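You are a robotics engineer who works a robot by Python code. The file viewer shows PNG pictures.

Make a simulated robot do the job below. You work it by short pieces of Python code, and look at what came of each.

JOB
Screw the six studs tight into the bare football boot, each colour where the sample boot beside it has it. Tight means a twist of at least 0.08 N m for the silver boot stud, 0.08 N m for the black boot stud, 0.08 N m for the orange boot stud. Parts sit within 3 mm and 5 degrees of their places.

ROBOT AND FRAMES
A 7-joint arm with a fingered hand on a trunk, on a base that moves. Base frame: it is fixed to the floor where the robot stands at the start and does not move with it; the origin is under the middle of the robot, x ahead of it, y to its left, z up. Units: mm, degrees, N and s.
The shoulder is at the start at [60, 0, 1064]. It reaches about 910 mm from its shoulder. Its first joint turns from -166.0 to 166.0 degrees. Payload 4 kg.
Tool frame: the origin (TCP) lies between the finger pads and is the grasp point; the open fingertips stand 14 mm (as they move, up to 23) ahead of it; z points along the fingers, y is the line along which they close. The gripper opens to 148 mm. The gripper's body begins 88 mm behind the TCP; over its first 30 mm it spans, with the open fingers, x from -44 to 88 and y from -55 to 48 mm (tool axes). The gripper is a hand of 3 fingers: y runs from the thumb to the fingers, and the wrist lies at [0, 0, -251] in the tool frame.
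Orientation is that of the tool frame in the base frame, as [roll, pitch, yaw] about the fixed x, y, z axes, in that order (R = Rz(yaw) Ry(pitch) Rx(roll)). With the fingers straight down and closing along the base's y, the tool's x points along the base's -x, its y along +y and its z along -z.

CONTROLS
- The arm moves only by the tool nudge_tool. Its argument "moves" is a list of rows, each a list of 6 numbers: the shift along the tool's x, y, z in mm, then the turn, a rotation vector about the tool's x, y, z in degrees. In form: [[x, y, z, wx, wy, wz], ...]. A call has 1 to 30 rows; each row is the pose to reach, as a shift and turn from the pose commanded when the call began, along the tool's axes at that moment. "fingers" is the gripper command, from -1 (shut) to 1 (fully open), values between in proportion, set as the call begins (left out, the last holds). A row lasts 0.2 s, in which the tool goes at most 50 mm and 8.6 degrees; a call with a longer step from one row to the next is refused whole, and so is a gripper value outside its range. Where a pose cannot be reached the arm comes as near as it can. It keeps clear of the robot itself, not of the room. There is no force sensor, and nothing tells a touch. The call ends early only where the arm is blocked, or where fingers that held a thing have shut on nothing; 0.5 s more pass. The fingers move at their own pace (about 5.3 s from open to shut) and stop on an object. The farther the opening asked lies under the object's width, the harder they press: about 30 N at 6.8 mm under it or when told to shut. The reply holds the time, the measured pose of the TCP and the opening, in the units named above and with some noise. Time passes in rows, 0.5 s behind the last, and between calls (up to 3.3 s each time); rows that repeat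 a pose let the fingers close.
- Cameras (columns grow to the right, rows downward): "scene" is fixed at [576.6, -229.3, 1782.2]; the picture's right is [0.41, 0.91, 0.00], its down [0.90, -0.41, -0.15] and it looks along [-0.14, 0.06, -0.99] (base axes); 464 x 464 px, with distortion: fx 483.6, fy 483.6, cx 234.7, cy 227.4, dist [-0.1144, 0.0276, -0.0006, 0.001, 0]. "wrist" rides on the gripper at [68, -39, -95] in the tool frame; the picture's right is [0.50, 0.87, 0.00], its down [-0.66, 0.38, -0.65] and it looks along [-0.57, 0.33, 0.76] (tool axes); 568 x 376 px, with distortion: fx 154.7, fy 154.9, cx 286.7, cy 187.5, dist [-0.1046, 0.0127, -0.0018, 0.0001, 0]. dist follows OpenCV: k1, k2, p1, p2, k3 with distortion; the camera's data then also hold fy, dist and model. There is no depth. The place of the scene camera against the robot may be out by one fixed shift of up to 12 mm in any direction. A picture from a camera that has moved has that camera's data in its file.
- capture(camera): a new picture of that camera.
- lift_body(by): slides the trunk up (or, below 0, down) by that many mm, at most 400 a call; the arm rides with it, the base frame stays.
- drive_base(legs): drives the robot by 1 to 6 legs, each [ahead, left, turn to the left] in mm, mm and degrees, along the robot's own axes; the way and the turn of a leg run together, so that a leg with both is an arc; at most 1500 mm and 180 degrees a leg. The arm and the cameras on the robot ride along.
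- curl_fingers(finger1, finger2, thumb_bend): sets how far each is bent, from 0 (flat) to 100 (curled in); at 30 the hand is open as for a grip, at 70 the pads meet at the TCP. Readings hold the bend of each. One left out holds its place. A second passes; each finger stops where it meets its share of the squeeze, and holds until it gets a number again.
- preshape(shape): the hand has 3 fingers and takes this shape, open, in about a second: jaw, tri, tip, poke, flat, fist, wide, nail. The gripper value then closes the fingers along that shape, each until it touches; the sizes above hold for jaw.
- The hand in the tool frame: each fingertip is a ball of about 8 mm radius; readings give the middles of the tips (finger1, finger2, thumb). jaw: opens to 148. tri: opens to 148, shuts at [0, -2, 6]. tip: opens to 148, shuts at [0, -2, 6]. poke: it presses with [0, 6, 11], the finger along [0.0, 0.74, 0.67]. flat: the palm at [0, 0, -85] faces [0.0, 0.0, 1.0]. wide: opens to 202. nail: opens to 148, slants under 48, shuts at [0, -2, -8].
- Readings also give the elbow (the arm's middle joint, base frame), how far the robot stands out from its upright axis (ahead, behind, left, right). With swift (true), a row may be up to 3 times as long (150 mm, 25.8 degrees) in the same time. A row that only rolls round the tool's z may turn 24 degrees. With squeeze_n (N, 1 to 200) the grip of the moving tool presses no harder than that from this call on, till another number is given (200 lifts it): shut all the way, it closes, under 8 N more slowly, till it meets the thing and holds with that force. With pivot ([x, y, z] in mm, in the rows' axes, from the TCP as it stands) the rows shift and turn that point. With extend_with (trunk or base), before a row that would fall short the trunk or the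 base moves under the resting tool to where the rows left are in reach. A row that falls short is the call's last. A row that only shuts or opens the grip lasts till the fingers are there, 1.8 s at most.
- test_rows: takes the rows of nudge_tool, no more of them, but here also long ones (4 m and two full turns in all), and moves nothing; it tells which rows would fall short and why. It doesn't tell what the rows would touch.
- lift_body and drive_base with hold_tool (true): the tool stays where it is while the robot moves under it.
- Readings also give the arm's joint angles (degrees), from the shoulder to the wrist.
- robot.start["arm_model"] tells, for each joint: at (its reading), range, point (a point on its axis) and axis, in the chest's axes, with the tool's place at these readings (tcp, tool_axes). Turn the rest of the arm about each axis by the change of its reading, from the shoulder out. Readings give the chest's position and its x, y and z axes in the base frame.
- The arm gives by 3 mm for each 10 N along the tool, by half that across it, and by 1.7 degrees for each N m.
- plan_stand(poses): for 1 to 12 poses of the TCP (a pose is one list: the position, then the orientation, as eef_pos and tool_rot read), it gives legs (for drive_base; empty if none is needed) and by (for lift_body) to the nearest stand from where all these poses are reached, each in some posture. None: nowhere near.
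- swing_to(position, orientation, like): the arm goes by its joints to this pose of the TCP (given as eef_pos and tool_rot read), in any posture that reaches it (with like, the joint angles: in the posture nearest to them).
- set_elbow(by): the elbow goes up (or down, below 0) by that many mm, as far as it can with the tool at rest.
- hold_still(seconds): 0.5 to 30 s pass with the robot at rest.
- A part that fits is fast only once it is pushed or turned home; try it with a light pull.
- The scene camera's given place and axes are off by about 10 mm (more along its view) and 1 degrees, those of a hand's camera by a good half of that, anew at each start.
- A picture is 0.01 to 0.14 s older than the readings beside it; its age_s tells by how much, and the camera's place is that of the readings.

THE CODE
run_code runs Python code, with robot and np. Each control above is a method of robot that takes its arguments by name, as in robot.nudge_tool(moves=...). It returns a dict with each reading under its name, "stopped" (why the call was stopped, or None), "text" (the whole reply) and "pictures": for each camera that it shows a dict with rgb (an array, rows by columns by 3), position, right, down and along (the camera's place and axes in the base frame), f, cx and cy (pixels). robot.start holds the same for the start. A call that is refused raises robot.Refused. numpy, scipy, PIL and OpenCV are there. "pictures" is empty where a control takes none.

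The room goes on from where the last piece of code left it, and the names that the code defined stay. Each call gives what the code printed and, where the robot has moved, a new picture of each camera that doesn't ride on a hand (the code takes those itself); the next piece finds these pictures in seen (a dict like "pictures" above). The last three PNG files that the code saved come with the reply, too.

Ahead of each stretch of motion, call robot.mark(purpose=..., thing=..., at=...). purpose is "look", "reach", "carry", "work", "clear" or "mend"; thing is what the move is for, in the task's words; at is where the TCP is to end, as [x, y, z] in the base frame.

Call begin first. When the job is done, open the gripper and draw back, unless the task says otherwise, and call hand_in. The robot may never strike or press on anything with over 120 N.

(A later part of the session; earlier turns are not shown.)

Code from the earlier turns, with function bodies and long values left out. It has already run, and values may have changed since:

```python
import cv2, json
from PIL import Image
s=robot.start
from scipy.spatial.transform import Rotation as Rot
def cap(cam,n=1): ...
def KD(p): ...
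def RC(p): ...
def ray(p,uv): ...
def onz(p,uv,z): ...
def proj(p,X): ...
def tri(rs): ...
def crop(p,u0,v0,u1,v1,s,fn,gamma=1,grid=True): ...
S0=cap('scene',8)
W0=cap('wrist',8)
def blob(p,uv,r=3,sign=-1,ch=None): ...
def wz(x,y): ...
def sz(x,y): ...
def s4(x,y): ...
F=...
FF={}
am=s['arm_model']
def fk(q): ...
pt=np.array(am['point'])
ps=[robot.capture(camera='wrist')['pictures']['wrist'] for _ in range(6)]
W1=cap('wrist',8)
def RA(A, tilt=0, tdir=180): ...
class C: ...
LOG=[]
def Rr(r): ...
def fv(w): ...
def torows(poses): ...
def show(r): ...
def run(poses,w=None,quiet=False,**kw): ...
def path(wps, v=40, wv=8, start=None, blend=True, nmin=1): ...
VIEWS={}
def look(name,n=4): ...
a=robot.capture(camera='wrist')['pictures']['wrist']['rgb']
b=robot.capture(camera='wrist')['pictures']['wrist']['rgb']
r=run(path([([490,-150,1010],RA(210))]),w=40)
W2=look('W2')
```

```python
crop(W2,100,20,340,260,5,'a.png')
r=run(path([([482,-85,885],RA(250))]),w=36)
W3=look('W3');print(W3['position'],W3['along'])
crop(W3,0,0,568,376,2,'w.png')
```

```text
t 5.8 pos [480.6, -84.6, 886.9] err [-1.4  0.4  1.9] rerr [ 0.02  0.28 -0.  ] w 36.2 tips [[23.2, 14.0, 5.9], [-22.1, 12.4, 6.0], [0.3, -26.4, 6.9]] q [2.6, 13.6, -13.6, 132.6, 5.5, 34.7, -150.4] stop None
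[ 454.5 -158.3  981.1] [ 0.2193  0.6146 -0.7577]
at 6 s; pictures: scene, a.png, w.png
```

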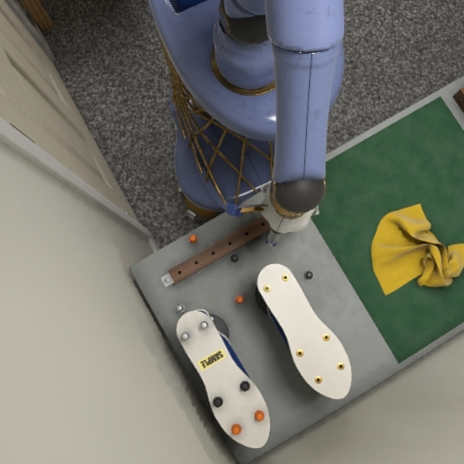

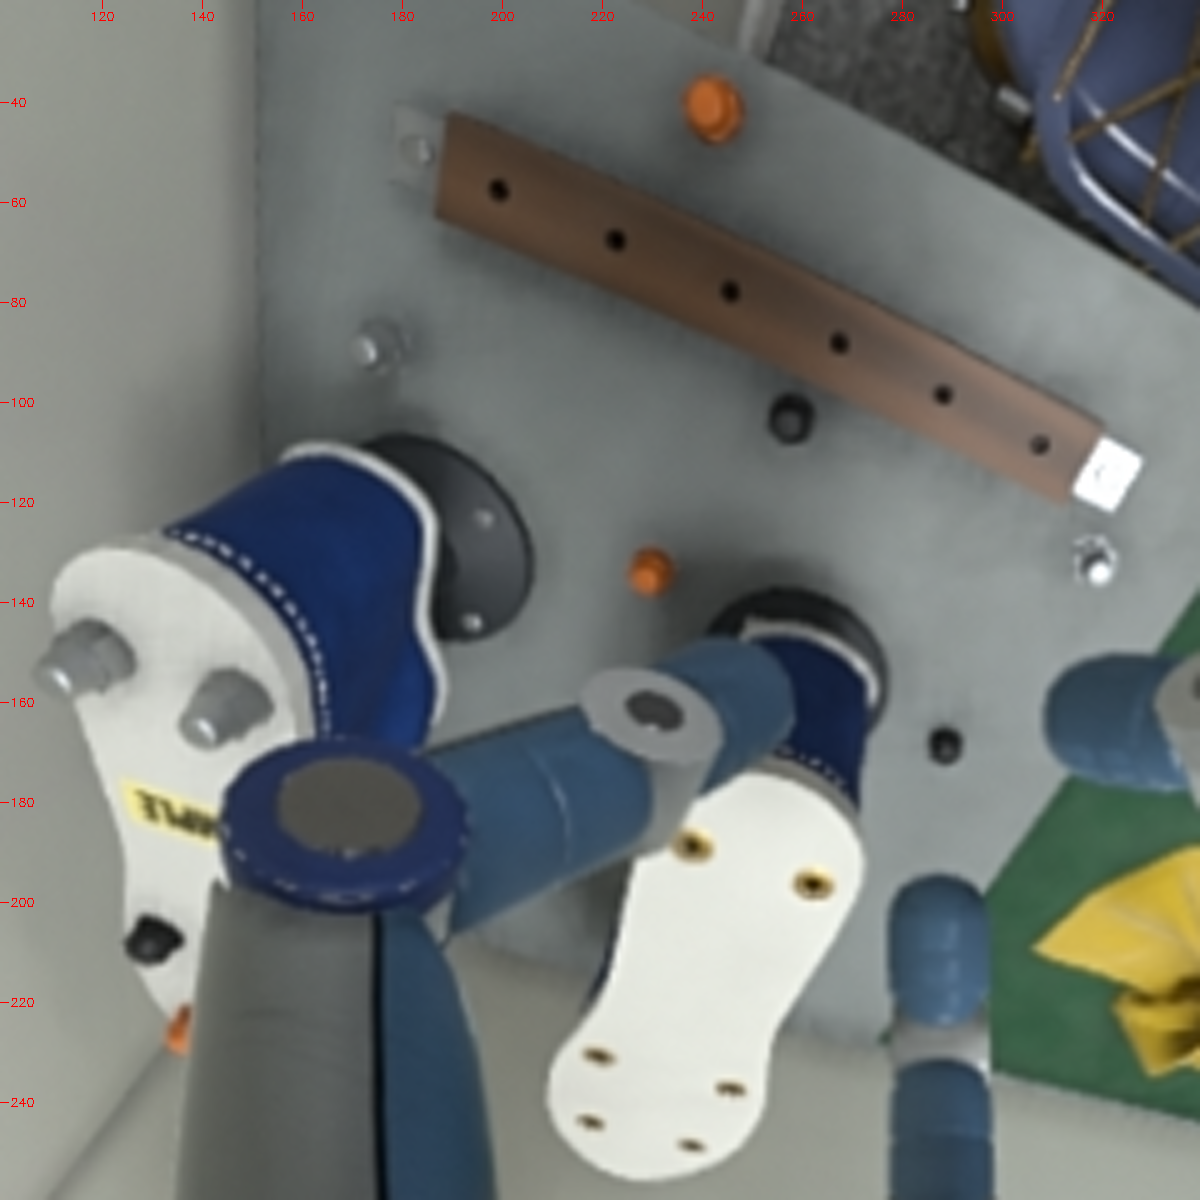

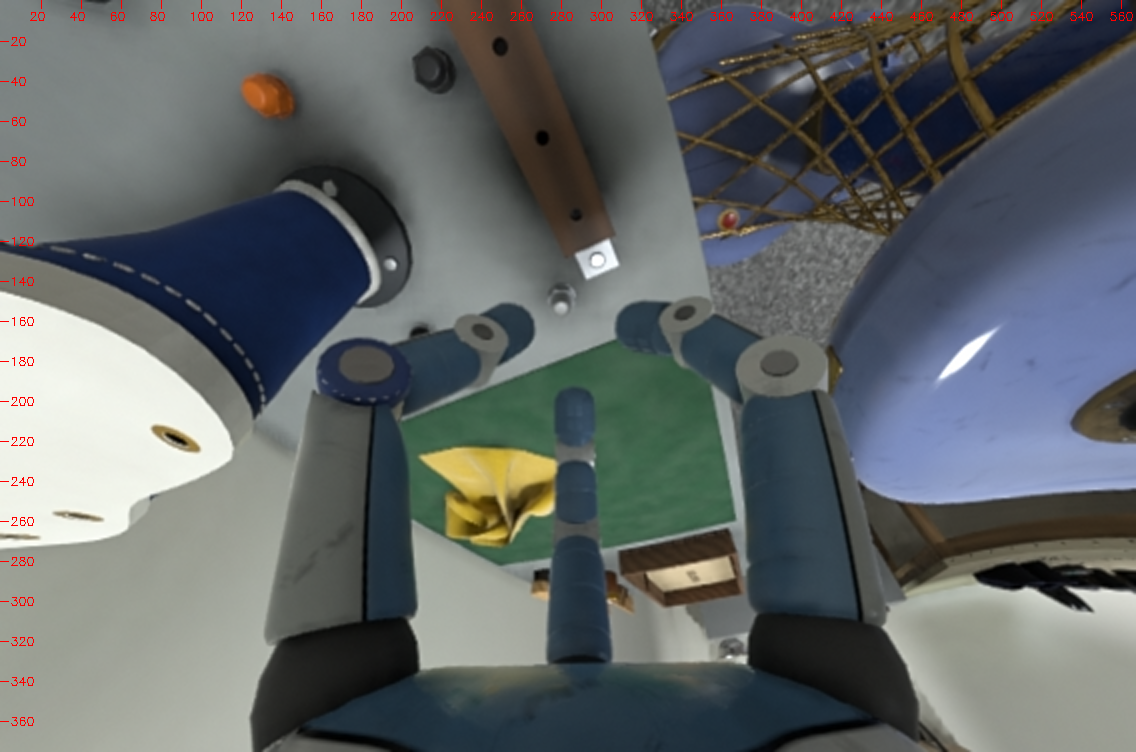

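```python
from scipy.optimize import least_squares
from scipy.ndimage import map_coordinates
Rc0=RA(210).T@RC(W1); print(Rc0.T)
al=np.radians(40.85)
Rc0=np.array([[.5,.8660254,0],[-np.cos(al)*.8660254,np.cos(al)*.5,-np.sin(al)],[-np.sin(al)*.8660254,np.sin(al)*.5,np.cos(al)]]).T
tc0=np.array([67.8,-39.2,-95.])
W0['r']={k:v for k,v in s.items() if k not in('pictures','text')}
W1['r']={'eef_pos':[318.7,-256.6,1171.7],'tool_rot':[-180,0,-179.9],'joint angles':[13.2,-14.5,-36.8,103.6,-8.6,88.2,-138.8],'chest position':[108.4,-0.1,1063.8],'fingertips':s['fingertips']}
for k,p in VIEWS.items():
    r_=p['r'];f,Rf,_=fk(r_['joint angles']);Rt=RC(p)@Rc0.T
    print(k,'cmd',p['cp'],'eef',r_['eef_pos'],'fk',(f+r_['chest position']).round(1),'cam',(p['position']-Rt@tc0).round(1))
    print('   ',*[Rot.from_matrix(R@p['cR'].T).as_rotvec(degrees=True).round(2) for R in(Rr(r_),Rf,Rt)])
crop(W3,110,10,320,175,6,'a.png',gamma=.8)
crop(W3,235,125,335,225,10,'w.png',gamma=.8)
```

```text
[[ 5.002e-01  8.659e-01  2.000e-04]
 [-6.549e-01  3.786e-01 -6.541e-01]
 [-5.665e-01  3.270e-01  7.564e-01]]
W0 cmd [ 210.2 -256.4 1172.3] eef [210.7, -256.4, 1172.8] fk [ 209.8 -256.7 1172.1] cam [ 210.1 -256.7 1171.1]
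    [-0.  -0.   0.1] [ 0.07  0.03 -0.03] [0.04 0.05 0.05]
W1 cmd [ 319.  -256.6 1172.1] eef [318.7, -256.6, 1171.7] fk [ 318.2 -256.2 1171.9] cam [ 319.8 -257.2 1172.2]
    [-0.  -0.   0.1] [ 0.07  0.03 -0.03] [-0.01 -0.01  0.01]
W2 cmd [ 490. -150. 1010.] eef [489.8, -149.7, 1009.7] fk [ 488.4 -149.1 1009.9] cam [ 489.3 -147.8 1010.2]
    [-0.   0.1  0.1] [-0.06  0.21 -0.03] [ 0.01  0.11 -0.02]
W3 cmd [482. -85. 885.] eef [480.6, -84.6, 886.9] fk [479.7 -84.6 885.3] cam [480.7 -84.7 885.9]
    [ 0.02  0.28 -0.  ] [0.07 0.41 0.02] [-0.02  0.27  0.07]
at 6 s; pictures: a.png, w.png
```

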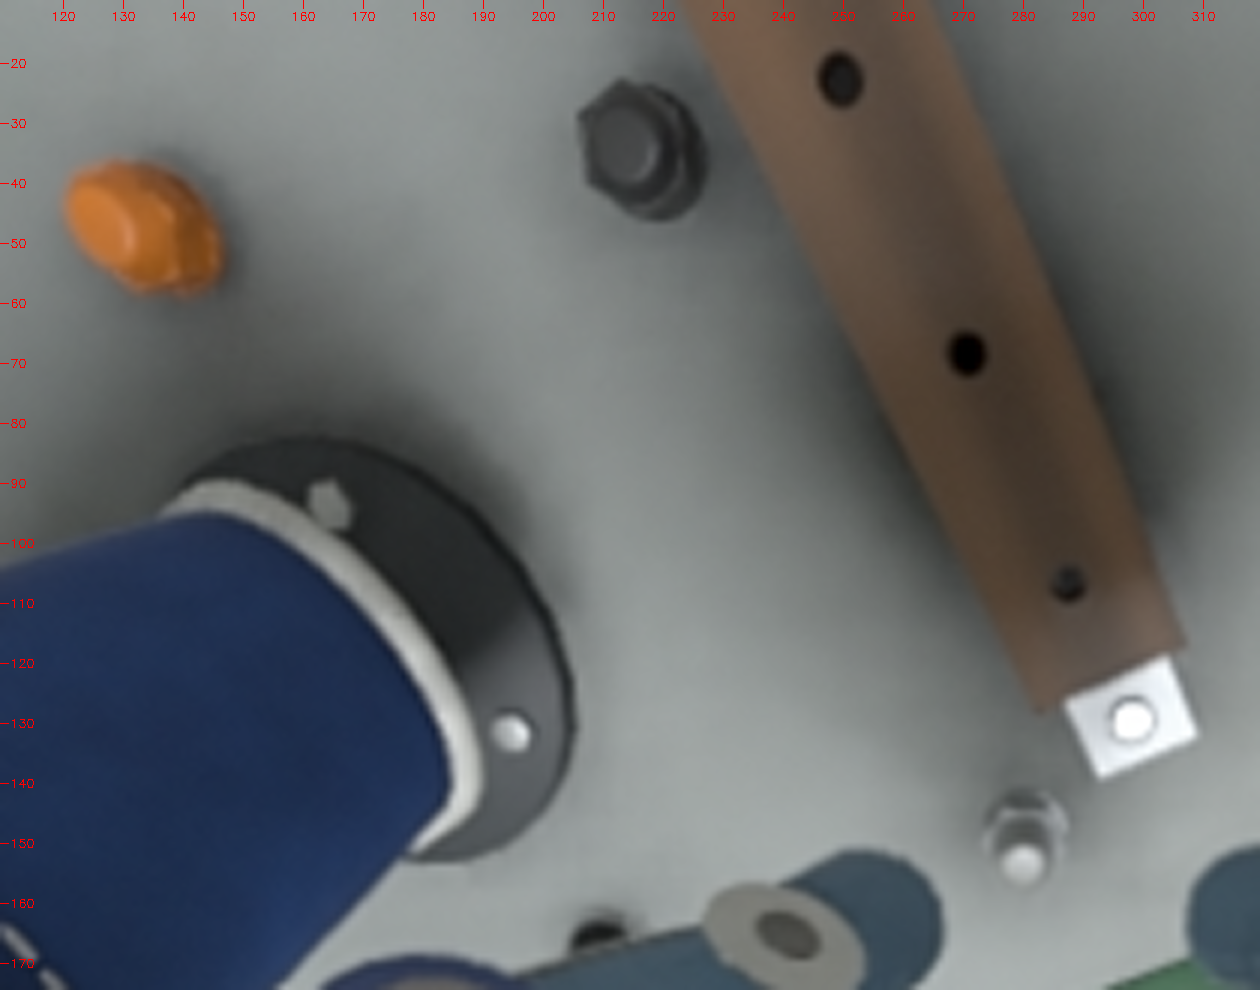

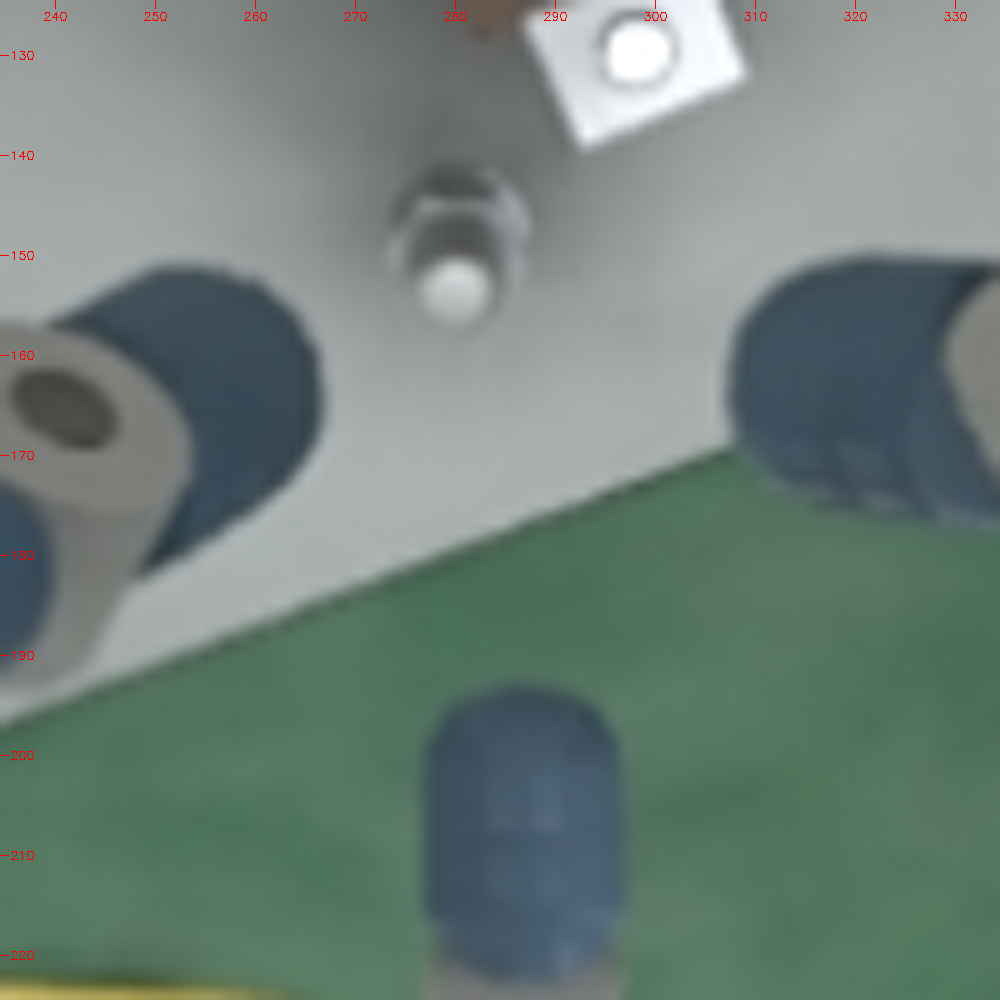

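```python
def rv(x): return Rot.from_rotvec(np.radians(x)).as_matrix()
def meas(p):
    r_=p['r'];Rt=RC(p)@Rc0.T;Rt=Rot.from_matrix(Rt).as_matrix()
    R=Rot.from_matrix([Rt,Rr(r_)]).mean().as_matrix()
    return (np.array(r_['eef_pos'])+p['position']-Rt@tc0)/2,R
class CAL: pass
CAL.m=np.zeros(6);CAL.s=np.zeros(6);CAL.v={}
def mk(p,pos,R):
    q=dict(p);q['position']=pos;q['right'],q['down'],q['along']=R.T;return q
def tpose(k,dv=None):
    p=VIEWS[k]
    if 'm' not in p: p['m']=meas(p)
    t,R=p['m'];dv=CAL.v.get(k,np.zeros(6)) if dv is None else dv
    return t+dv[:3],rv(dv[3:])@R
def cam(k,m=None,dv=None):
    if k=='S':
        m=CAL.s if m is None else m
        return mk(S0,S0['position']+m[:3],rv(m[3:])@RC(S0))
    m=CAL.m if m is None else m
    t,R=tpose(k,dv)
    return mk(VIEWS[k],t+R@(tc0+m[:3]),R@Rc0@rv(m[3:]))
def camT(k,m=None):
    m=CAL.m if m is None else m
    return mk(VIEWS[k],tc0+m[:3],Rc0@rv(m[3:]))
def proj(p,X):
    Y=(np.atleast_2d(np.array(X,float))-p['position'])@RC(p);x=Y[:,0]/Y[:,2];y=Y[:,1]/Y[:,2]
    k1,k2,p1,p2,k3=p['dist'];r2=x*x+y*y;f=1+k1*r2+k2*r2*r2
    return np.c_[p['f']*(x*f+2*p1*x*y+p2*(r2+2*x*x))+p['cx'],p['fy']*(y*f+p1*(r2+2*y*y)+2*p2*x*y)+p['cy']]
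def samp(p,uv,order=3):
    return np.stack([map_coordinates(p['rgb'][:,:,c],[uv[:,1],uv[:,0]],order=order,mode='nearest') for c in range(3)],1)
def top(p,X,half=15,res=.1):
    g=np.arange(-half,half+1e-6,res);A,B=np.meshgrid(g,g)
    P=np.c_[X[0]+A.ravel(),X[1]-B.ravel(),np.full(A.size,X[2])]
    return np.clip(samp(p,proj(p,P)),0,255).reshape(len(g),len(g),3)
def ring(p,uv,z,r0=7,span=3,ch=(0,0,1),angs=None):
    X=onz(p,uv,z)
    an=np.radians(np.arange(0,360,10) if angs is None else angs)
    for it in range(4):
        rs=np.arange(r0-span,r0+span,.1)
        P=np.array([[X[0]+r*np.cos(a),X[1]+r*np.sin(a),z] for a in an for r in rs])
        G=(samp(p,proj(p,P))@np.array(ch,float)).reshape(len(an),-1)
        g=np.gradient(G,axis=1);re=rs[g.argmax(1)]
        f=least_squares(lambda x:x[0]*np.cos(an)+x[1]*np.sin(an)+x[2]-re,[0,0,r0],loss='cauchy',f_scale=.3)
        X=X+[f.x[0],f.x[1],0]
    return proj(p,X)[0],f.x[2],np.median(abs(f.fun))
OBS=[]
def w2(x,y): return (100+x/5-.5,20+y/5-.5)
def w3(x,y): return (110+x/6-.5,10+y/6-.5)
for k in FF:
    if k[0]=='r': OBS+= [('S',k,FF[k][0],.15),('W0',k,FF[k][1],.2)]
    else:
        u,rr,e=ring(S0,F[k][0],941,7,2);print(k,u,rr,e);OBS.append(('S',k,u,.2))
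        if k!='hO2':OBS.append(('W0',k,FF[k][1],.3))
for k,uv in zip(['r1','r2','r3','r4','r5','r6'],[w2(499,190),w2(616,240),w2(730,291),w2(839,343),w2(943,394),w2(1040,444)]): OBS.append(('W2',k,blob(W2,uv,4),.15))
for k,uv in zip(['r4','r5','r6'],[w3(841,79),w3(967,353),w3(1069,584)]): OBS.append(('W3',k,blob(W3,uv,7 if k!='r6' else 5),.15))
for k,uv in zip(['hS1','hS2','hB1','hB2','hO1','hO2'],[w2(692,846),w2(813,884),w2(599,1056),w2(730,1088),w2(590,1122),w2(692,1145)]):
    if k[1]=='S':u,rr,e=ring(W2,uv,941);print(k,u,uv,rr,e)
    else: u=blob(W2,uv,4,ch=[0,0,1]);print(k,u,uv)
    OBS.append(('W2',k,u,.2))
u,rr,e=ring(W3,(87.5,219),941);print(u,rr,e);OBS.append(('W3','hS2',u,.3))
LM={k:tri([ray(S0,a),ray(W0,b)])[0] for k,(a,b) in F.items()}
for k in LM:
    if k!='hO2':
        u=blob(W1,proj(W1,LM[k])[0]+FF[k][1]-proj(W0,LM[k])[0],2 if k[0]=='r' else 3);OBS.append(('W1',k,u,.25))
EXTRA=[]
def BA(verbose=True):
    vs=sorted({o[0] for o in OBS}-{'S'});ls=sorted({o[1] for o in OBS})
    by={v:[o for o in OBS if o[0]==v] for v in vs+['S']}
    def un(x): return x[:6],x[6:12],{v:x[12+6*i:18+6*i] for i,v in enumerate(vs)},{l:x[12+6*len(vs)+3*i:15+6*len(vs)+3*i] for i,l in enumerate(ls)}
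    def res(x):
        m,sc,dv,L=un(x);out=[]
        for v,os in by.items():
            c=cam('S',sc) if v=='S' else cam(v,m,dv[v])
            out.append(((proj(c,[L[o[1]] for o in os])-np.array([o[2] for o in os]))/np.array([o[3] for o in os])[:,None]).ravel())
        out+=[m/[4,4,4,.6,.6,.6],sc/[12,12,15,1,1,1]]+[dv[v]/[.5,.5,.5,.05,.05,.05] for v in vs]
        for e in EXTRA: out.append(e(m,dv,L))
        return np.concatenate(out)
    x0=np.concatenate([CAL.m,CAL.s]+[CAL.v.get(v,np.zeros(6)) for v in vs]+[LM[l] for l in ls])
    f=least_squares(res,x0,loss='soft_l1',f_scale=2)
    CAL.m,CAL.s,dv,L=un(f.x);CAL.v.update(dv);LM.update(L)
    sd=un(np.sqrt(np.diag(np.linalg.inv(f.jac.T@f.jac))))
    print('mount',CAL.m.round(2),sd[0].round(2),'scene',CAL.s.round(2),'rms',np.sqrt(np.mean(f.fun**2)).round(2))
    if verbose:
        for v in vs: print(v,dv[v].round(2))
        for l in ls: print(l,L[l].round(2),sd[3][l].round(2))
    for o in OBS:
        e=proj(cam(o[0]),LM[o[1]])[0]-o[2]
        if np.abs(e).max()>3*o[3]: print('outlier',o[:2],e.round(2))
BA()
for k in['W0','W2','W3']: print(k,proj(camT(k),VIEWS[k]['r']['fingertips']).round(1).tolist())
```

```text
hS1 [266.8346108 287.5135948] 7.2843858904905865 0.12594141742821385
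hS2 [285.33534148 276.84165852] 7.188670021233663 0.15022939906217925
hB1 [299.42167523 352.30636312] 6.984357296379588 0.1653355349719665
hB2 [325.64749621 336.28141174] 7.128059274693566 0.27418047902436893
hO1 [317.9665783  380.06111511] 5.679239252042326 0.2279160391403492
hO2 [340.20371575 365.73794251] 6.5762550640198745 0.1630178869421819
hS1 [238.06909233 189.33183693] (237.9, 188.7) 5.351240054756402 0.21772689798002975
hS2 [262.1425848  196.88375362] (262.1, 196.3) 5.759707843799837 0.2008880126410042
hB1 [219.28709927 230.79974744] (219.3, 230.7)
hB2 [245.68039524 237.30671457] (245.5, 237.1)
hO1 [217.79295568 243.99812151] (217.5, 243.9)
hO2 [237.87559648 248.69769474] (237.9, 248.5)
[ 87.86052079 219.3632566 ] 5.848726376507676 0.14479879090026637
mount [-3.87  0.09  0.63 -0.25  0.47  0.32] [1.46 1.54 3.9  0.11 0.14 0.3 ] scene [ 8.44  0.7   9.16 -0.5  -0.33 -0.82] rms 0.36
W0 [ 0.18 -0.23  0.04 -0.02 -0.01 -0.01]
W1 [-0.19  0.36 -0.14  0.01  0.02  0.01]
W2 [ 0.04 -0.21  0.37  0.01 -0.01 -0.  ]
W3 [-0.04  0.09 -0.27 -0.    0.    0.  ]
hB1 [ 715.56 -171.54  936.22] [1.93 1.83 4.08]
hB2 [ 710.73 -118.01  936.29] [1.96 1.79 4.07]
hO1 [ 772.48 -162.84  935.53] [2.04 2.   4.11]
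hO2 [ 767.3  -117.32  936.29] [2.06 1.98 4.1 ]
hS1 [ 589.99 -173.52  936.35] [1.76 1.49 4.05]
hS2 [ 587.09 -136.08  935.95] [1.77 1.44 3.98]
r1 [ 485.09 -314.12  796.43] [1.48 1.41 4.14]
r2 [ 481.53 -274.19  796.64] [1.42 1.36 4.13]
r3 [ 478.23 -234.5   796.06] [1.39 1.31 4.13]
r4 [ 474.85 -194.92  796.35] [1.36 1.26 4.07]
r5 [ 471.4  -154.84  796.41] [1.35 1.23 4.14]
r6 [ 468.06 -114.7   797.24] [1.36 1.23 4.18]
W0 [[391.5, 126.3], [287.7, 232.6], [181.8, 128.8]]
W2 [[320.6, 160.5], [288.0, 200.4], [249.3, 158.0]]
W3 [[319.1, 161.8], [287.2, 198.0], [257.9, 160.9]]
at 6 s; pictures: none, as the robot has not moved
```

```python
def tipview(k,i,half=16,res=.1,m=None):
    c=camT(k,m);X=np.array(VIEWS[k]['r']['fingertips'][i],float)
    d=X-c['position'];d/=np.linalg.norm(d);e1=np.cross(c['down'],d);e1/=np.linalg.norm(e1);e2=np.cross(d,e1)
    g=np.arange(-half,half+1e-6,res);A,B=np.meshgrid(g,g)
    im=np.clip(samp(c,proj(c,X+A.reshape(-1,1)*e1+B.reshape(-1,1)*e2)),0,255).reshape(len(g),len(g),3).astype(np.uint8).copy()
    n=len(g)//2
    cv2.circle(im,(n,n),int(8/res),(255,0,0),1);cv2.circle(im,(n,n),2,(255,0,0),1)
    return im
Image.fromarray(np.vstack([np.hstack([tipview(k,i) for i in(2,1,0)]) for k in['W0','W2','W3']])).save('a.png')
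Image.fromarray(np.vstack([np.hstack([top(cam(v),LM[l],12) for l in['hS1','hS2','hB1','hB2','hO1','hO2']]) for v in['S','W2','W3']]).astype(np.uint8)).save('w.png')
```

```text
at 6 s; pictures: a.png, w.png
```

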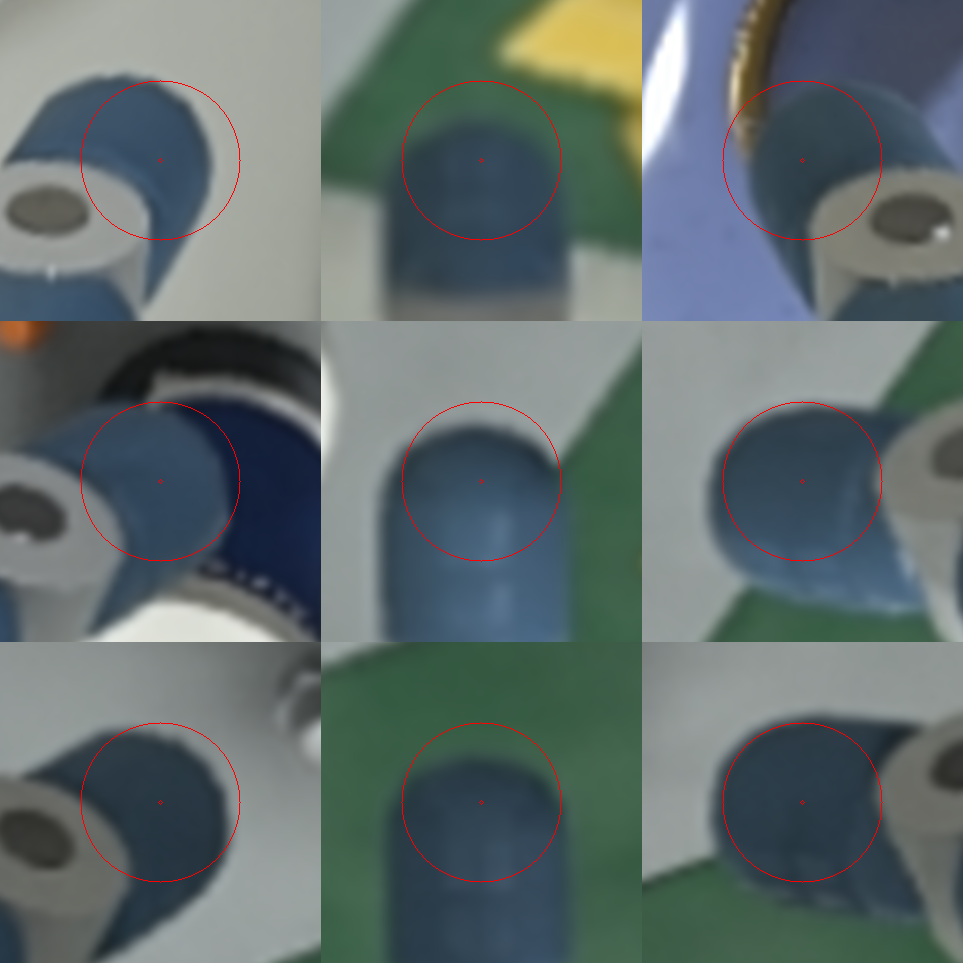

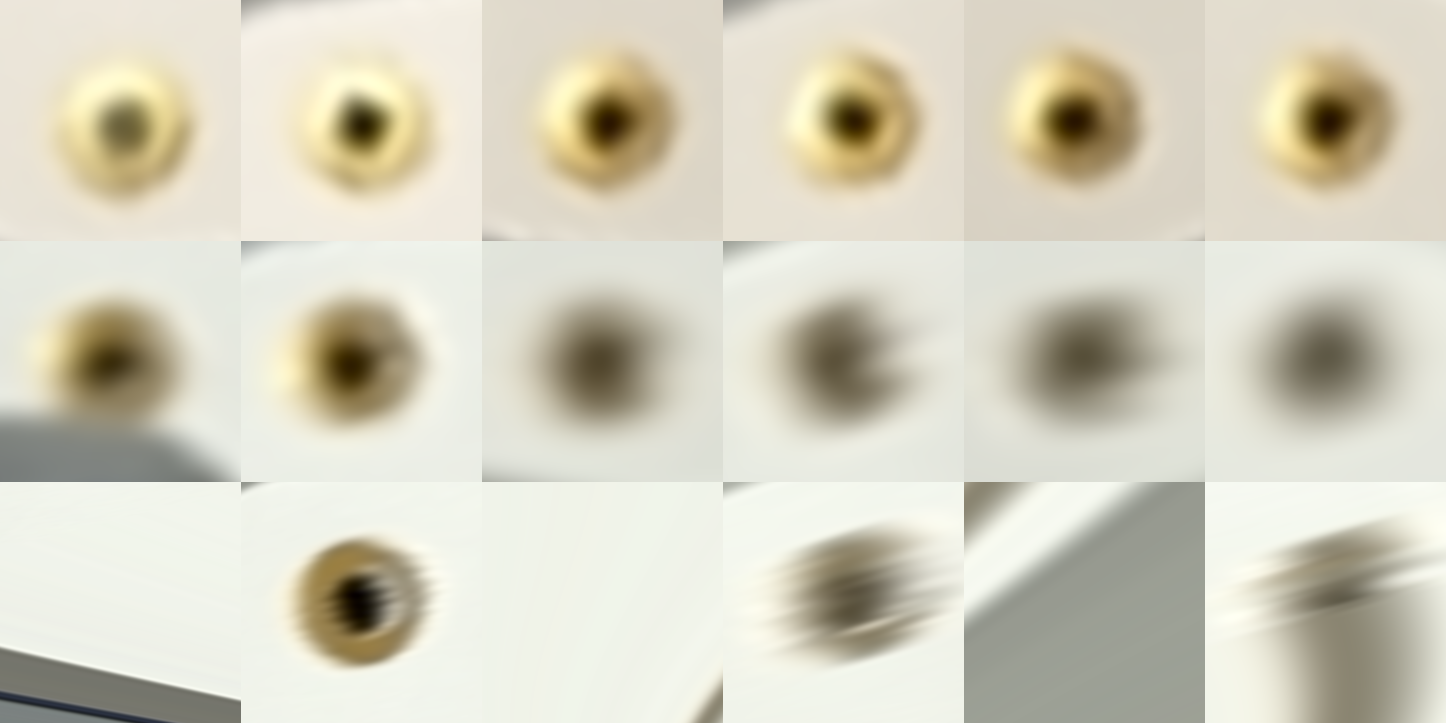

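```python
m_try=CAL.m.copy();m_try[2]=4.5
def tipedges(k,i,a0,a1):
    c=camT(k,m_try);X=np.array(VIEWS[k]['r']['fingertips'][i],float)
    d=X-c['position'];d/=np.linalg.norm(d);e1=np.cross(c['down'],d);e1/=np.linalg.norm(e1);e2=np.cross(d,e1)
    out=[]
    for a in np.radians(np.arange(a0,a1+1,10)):
        rs=np.arange(5,13,.05);P=X+rs[:,None]*(np.cos(a)*e1-np.sin(a)*e2)
        G=samp(c,proj(c,P));dc=G[-10:].mean(0)-G[:10].mean(0);g=np.gradient(G@dc)
        out.append(proj(c,P[g.argmax()])[0])
    return np.array(out)
TE=[]
for k,i,a0,a1 in[('W0',2,-20,130),('W1',2,-20,130),('W0',1,0,150),('W1',1,0,180),('W1',0,50,130),('W3',2,-50,110),('W3',1,0,180),('W3',0,90,200)]:
    e=tipedges(k,i,a0,a1);c=VIEWS[k];K,D=KD(c)
    x=cv2.undistortPointsIter(e[:,None],K,D,None,None,(3,100,1e-9))[:,0]
    az=np.radians([30,150,-90][i]);X=np.array(c['r']['fingertips'][i]);rr=82 if k!='W3' else np.hypot(*X[:2])
    TE.append((k,i,np.c_[x,np.ones(len(x))],np.array([rr*np.cos(az),rr*np.sin(az),6]),np.array([-np.sin(az),np.cos(az),0])))
def tres(m,b,h,dr):
    o=tc0+m[:3];R=Rc0@rv(m[3:]);out=[]
    for k,i,x,X,lat in TE:
        if k=='W3': X=X+dr[i]*np.r_[X[:2],0]/np.hypot(*X[:2])
        d=x@R.T;d/=np.linalg.norm(d,axis=1)[:,None]
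        ds=np.min([np.linalg.norm(np.cross(X+t*lat-o,d),axis=1) for t in np.linspace(-h,h,5)],0)
        out.append(ds-b)
    return out
f=least_squares(lambda x:np.r_[np.concatenate(tres(np.r_[x[:3],CAL.m[3:]],x[3],x[4],x[5:8])),x[5:8]*2],np.r_[m_try[:3],8,1,0,0,0],loss='soft_l1',f_scale=.3)
print(f.x.round(2))
for t,e in zip(TE,tres(np.r_[f.x[:3],CAL.m[3:]],*f.x[3:5],f.x[5:8])): print(t[:2],e.round(1))
mt=np.r_[f.x[:3],CAL.m[3:]]
Image.fromarray(np.vstack([np.hstack([tipview(k,i,m=mt) for i in(2,1,0)]) for k in['W1','W3']])).save('a.png')
```

```text
[-4.94  1.57  7.57  8.54  0.74 -0.16  0.75  0.29]
('W0', 2) [ 0.   0.1  0.1  0.3  0.1 -0.  -0.1  0.   0.1 -0.1 -0.  -0.1 -0.1 -0.3
  0.   0.2]
('W1', 2) [ 0.   0.1  0.1  0.2  0.  -0.  -0.1  0.   0.1 -0.1 -0.  -0.1 -0.1 -0.4
 -0.   0.2]
('W0', 1) [-0.2 -0.1 -0.   0.1  0.1  5.6  5.6  5.7  5.7 -0.1 -0.2 -0.2 -0.4 -0.6
 -0.6 -0.6]
('W1', 1) [-0.2 -0.1  0.1  0.2  0.2  0.  -0.1  0.   0.  -0.1  0.  -0.1 -0.2 -0.6
 -0.6 -0.4 -0.5 -0.6 -0.7]
('W1', 0) [-0.1 -0.2 -0.1 -0.2 -0.   0.2  4.6  3.9  4.4]
('W3', 2) [-0.1  0.   0.1  0.  -0.1 -0.2 -0.2  0.   0.  -0.   0.2  0.   0.2  0.2
  0.3  0.4  0.5]
('W3', 1) [-0.6 -0.3 -0.2 -0.   0.   0.1  0.1 -0.1 -0.2 -0.2 -0.  -0.1 -0.2 -0.2
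  0.3  0.2 -0.2 -0.1 -0.3]
('W3', 0) [0.8 0.6 0.6 0.5 0.5 0.4 0.5 0.1 0.1 0.2 0.  0. ]
at 6 s; pictures: a.png
```

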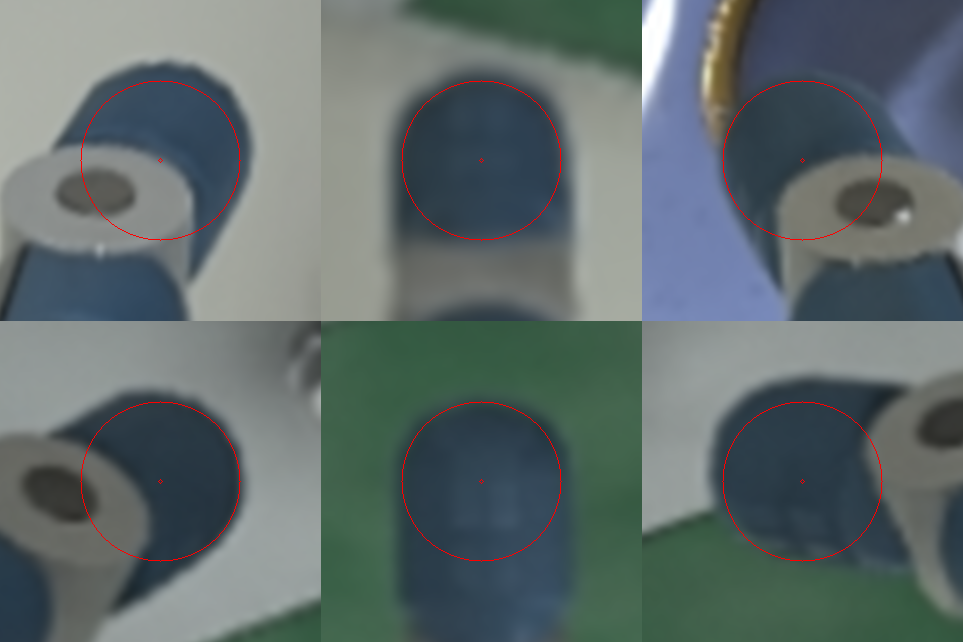

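```python
EXTRA[:]=[lambda m,dv,L:(m[:3]-[-4.9,1.6,7.3])/[1,1,1]]
# scene sockets: use the dark bore's centre
OBS[:]=[o for o in OBS if not(o[0]=='S' and o[1][0]=='h')]
for k in F:
    if k[0]=='h': OBS.append(('S',k,blob(S0,F[k][0],2),.15))
BA()
for k,pts in[('W3',[(2,(241,165.2)),(2,(182.5,182)),(0,(342.3,156)),(0,(389.5,181))]),('W1',[(2,(162.3,134)),(2,(147,180.5)),(0,(410,132.5)),(0,(430.5,178))])]:
    for i,uv in pts:
        az=np.radians([30,150,-90][i]);lat=np.array([-np.sin(az),np.cos(az),0]);o,d=ray(camT(k),uv);lat*=np.sign(lat@o)
        X=o+d*(10-lat@o)/(lat@d);print(k,i,'r',(X[:2]@[np.cos(az),np.sin(az)]).round(1),'z',X[2].round(1))
def T3(*a): 
    X,e=tri([ray(cam(k),uv) for k,uv in a]);return X.round(1),np.round(e,2)
print('s2top',T3(('S',sz(971,179)),('W2',w2(1099,570)),('W3',(279.6,152.8))))
print('b1top',T3(('S',sz(592,407)),('W2',w2(790,422)),('W3',w3(623,147))))
print('o2top',T3(('S',sz(628,698)),('W2',w2(647,577)),('W3',w3(100,215))))
print('o1top',T3(('S',sz(301,269)),('W2',w2(706,105))))
print('s1top',T3(('S',sz(208,755)),('W2',w2(366,351))))
print('b2top',T3(('S',sz(1113,524)),('W2',w2(945,750))))
print('bracket',T3(('S',sz(929,136)),('W2',w2(1143,461)),('W3',w3(1199,737))),T3(('S',sz(873,172)),('W2',w2(1072,491)),('W3',w3(1064,701))))
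print('bracket',T3(('S',sz(929,136)),('W2',w2(1111,513)),('W3',w3(1100,779))))
```

```text
mount [-4.49  0.94  6.98 -0.2   0.5   0.3 ] [0.83 0.88 1.   0.1  0.11 0.26] scene [ 8.13  7.56  2.64 -0.85 -0.35 -0.88] rms 0.4
W0 [ 0.22 -0.24  0.07 -0.02 -0.01 -0.01]
W1 [-0.19  0.37 -0.12  0.02  0.02  0.01]
W2 [-0.24 -0.15  0.39  0.   -0.   -0.  ]
W3 [ 0.19  0.03 -0.33  0.01 -0.   -0.  ]
hB1 [ 716.4  -170.43  929.18] [1.4  1.39 1.49]
hB2 [ 712.02 -116.64  928.94] [1.41 1.39 1.47]
hO1 [ 771.68 -161.6   929.33] [1.54 1.56 1.56]
hO2 [ 767.79 -115.97  929.43] [1.53 1.56 1.55]
hS1 [ 590.48 -172.64  929.53] [1.23 1.08 1.43]
hS2 [ 587.25 -135.06  929.44] [1.2  1.04 1.26]
r1 [ 485.07 -313.1   790.46] [1.22 1.11 1.58]
r2 [ 481.52 -273.22  790.64] [1.13 1.06 1.59]
r3 [ 478.23 -233.58  789.93] [1.06 1.02 1.62]
r4 [ 474.89 -194.02  790.04] [0.99 0.97 1.47]
r5 [ 471.44 -153.95  789.92] [0.94 0.94 1.66]
r6 [ 468.11 -113.76  790.52] [0.92 0.96 1.74]
W3 2 r 36.2 z -14.6
W3 2 r 55.6 z -41.3
W3 0 r 42.3 z -9.8
W3 0 r 54.1 z -40.4
W1 2 r 77.8 z -17.1
W1 2 r 66.3 z -46.9
W1 0 r 77.7 z -15.6
W1 0 r 67.0 z -46.7
s2top (array([494.6, -68.8, 799.6]), array([0.08, 0.77, 0.73]))
b1top (array([ 506.9, -198.2,  794.9]), array([0.13, 0.98, 0.86]))
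o2top (array([ 587.4, -225.5,  798. ]), array([0.74, 0.87, 0.84]))
o1top (array([ 433.6, -258.4,  798.5]), array([0.36, 0.36]))
s1top (array([ 551.1, -341.6,  801.2]), array([0.15, 0.15]))
b2top (array([603.5, -75.2, 791.7]), array([0.11, 0.11]))
bracket (array([460. , -59.9, 738.3]), array([12.21,  3.26,  8.96])) (array([477.7, -90.7, 779.9]), array([0.85, 0.33, 0.55]))
bracket (array([475.9, -71.8, 781.1]), array([0.26, 0.38, 0.15]))
at 6 s; pictures: none, as the robot has not moved
```

```python
robot.mark(purpose='reach',thing='silver boot stud',at=[495,-69,797])
r=run(path([([495.5,-69,826],RA(250))],v=30),w=30)
W4=look('W4');print(meas(W4)[0])
crop(W4,0,0,568,376,2,'w.png')
crop(W4,250,130,325,205,14,'a.png',gamma=.8)
```

```text
t 7.0 pos [494.6, -67.9, 826.4] err [-0.9  1.1  0.4] rerr [ 0.02  0.28 -0.  ] w 30.3 tips [[20.4, 11.1, 5.7], [-19.9, 10.6, 6.3], [-0.2, -22.9, 6.4]] q [3.1, 24.0, -9.7, 132.1, 9.4, 24.8, -150.4] stop None
[494.45291181 -68.11931998 826.49803844]
at 7 s; pictures: scene, w.png, a.png
```

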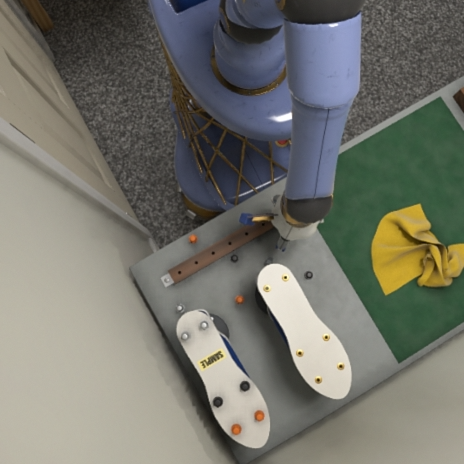

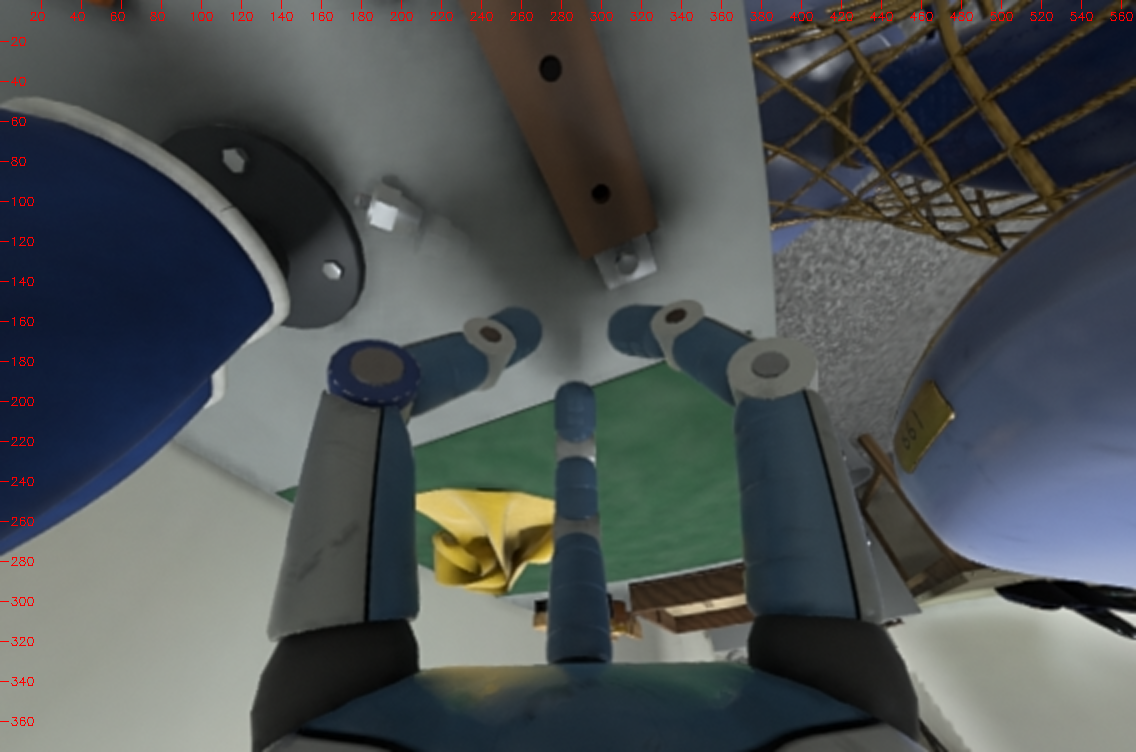

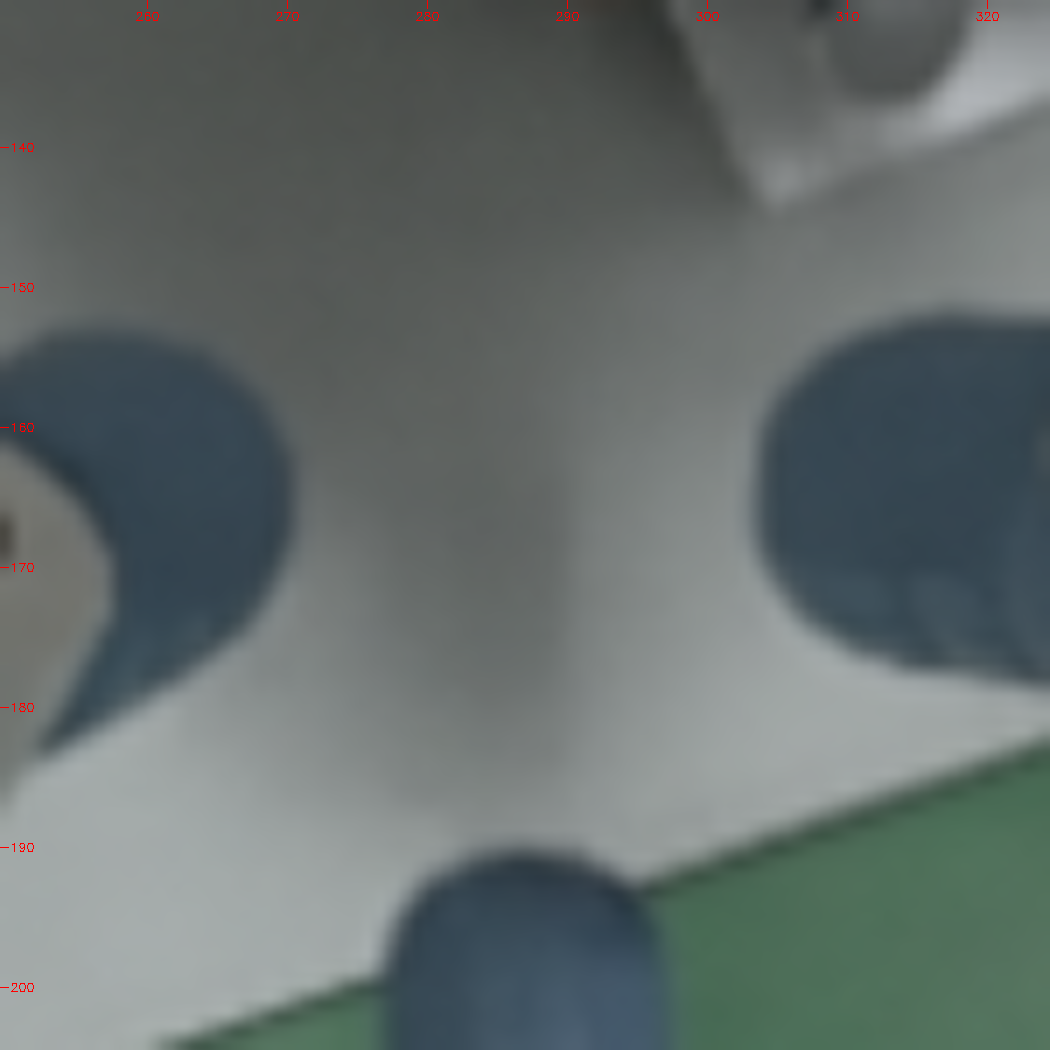

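```python
print(C.r['text'])
W5=look('W5',6);S1=cap('scene',6)
print(W4['position'],W5['position'])
crop(W5,0,0,568,376,2,'w.png')
crop(S1,150,200,330,330,7,'a.png')
Image.fromarray(np.hstack([crop(W4,165,75,235,135,10,None,gamma=.8),crop(W5,165,75,235,135,10,None,gamma=.8)])).save('b.png')
for k in['r5','r6']:
    u=proj(cam('W4'),LM[k])[0];print(u,blob(W4,u,9),blob(W5,u,9))
print(onz(cam('W4'),(195,103),787))
```

```text
time_s: 7.0
eef_pos: [494.6, -67.9, 826.4]
tool_rot: [179.8, -0.2, -140.0]
grip_width: 30.3
shape: jaw
bend: [62.0, 62.0, 62.0]
fingertips: [[20.4, 11.1, 5.7], [-19.9, 10.6, 6.3], [-0.2, -22.9, 6.4]]
joint angles: [3.1, 24.0, -9.7, 132.1, 9.4, 24.8, -150.4]
elbow: [337.2, -16.1, 1359.9]
joints allow a turn about the tool's z of: [360.0, -90.0]
trunk travel left (down, up): [-499.0, 91.0]
robot x, y, heading: [107.9, 0.2, -0.1]
stands out: [442.0, 315.0, 312.0, 261.0]
chest position: [108.4, -0.0, 1063.8]
chest axes: [[1.0, 0.0, -0.0001], [0.0, 1.0, -0.0001], [0.0001, 0.0001, 1.0]]
[ 468.  -142.1  921.6] [ 468.  -142.1  921.6]
[274.05225686  34.66382484] [274.7416635   33.68644309] [274.70019457  33.72443139]
[299.30571894  97.68162647] [299.96279615  96.21571634] [299.94862136  96.23823956]
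[ 543.83098922 -139.20318961  787.        ]
at 7 s; pictures: w.png, a.png, b.png
```

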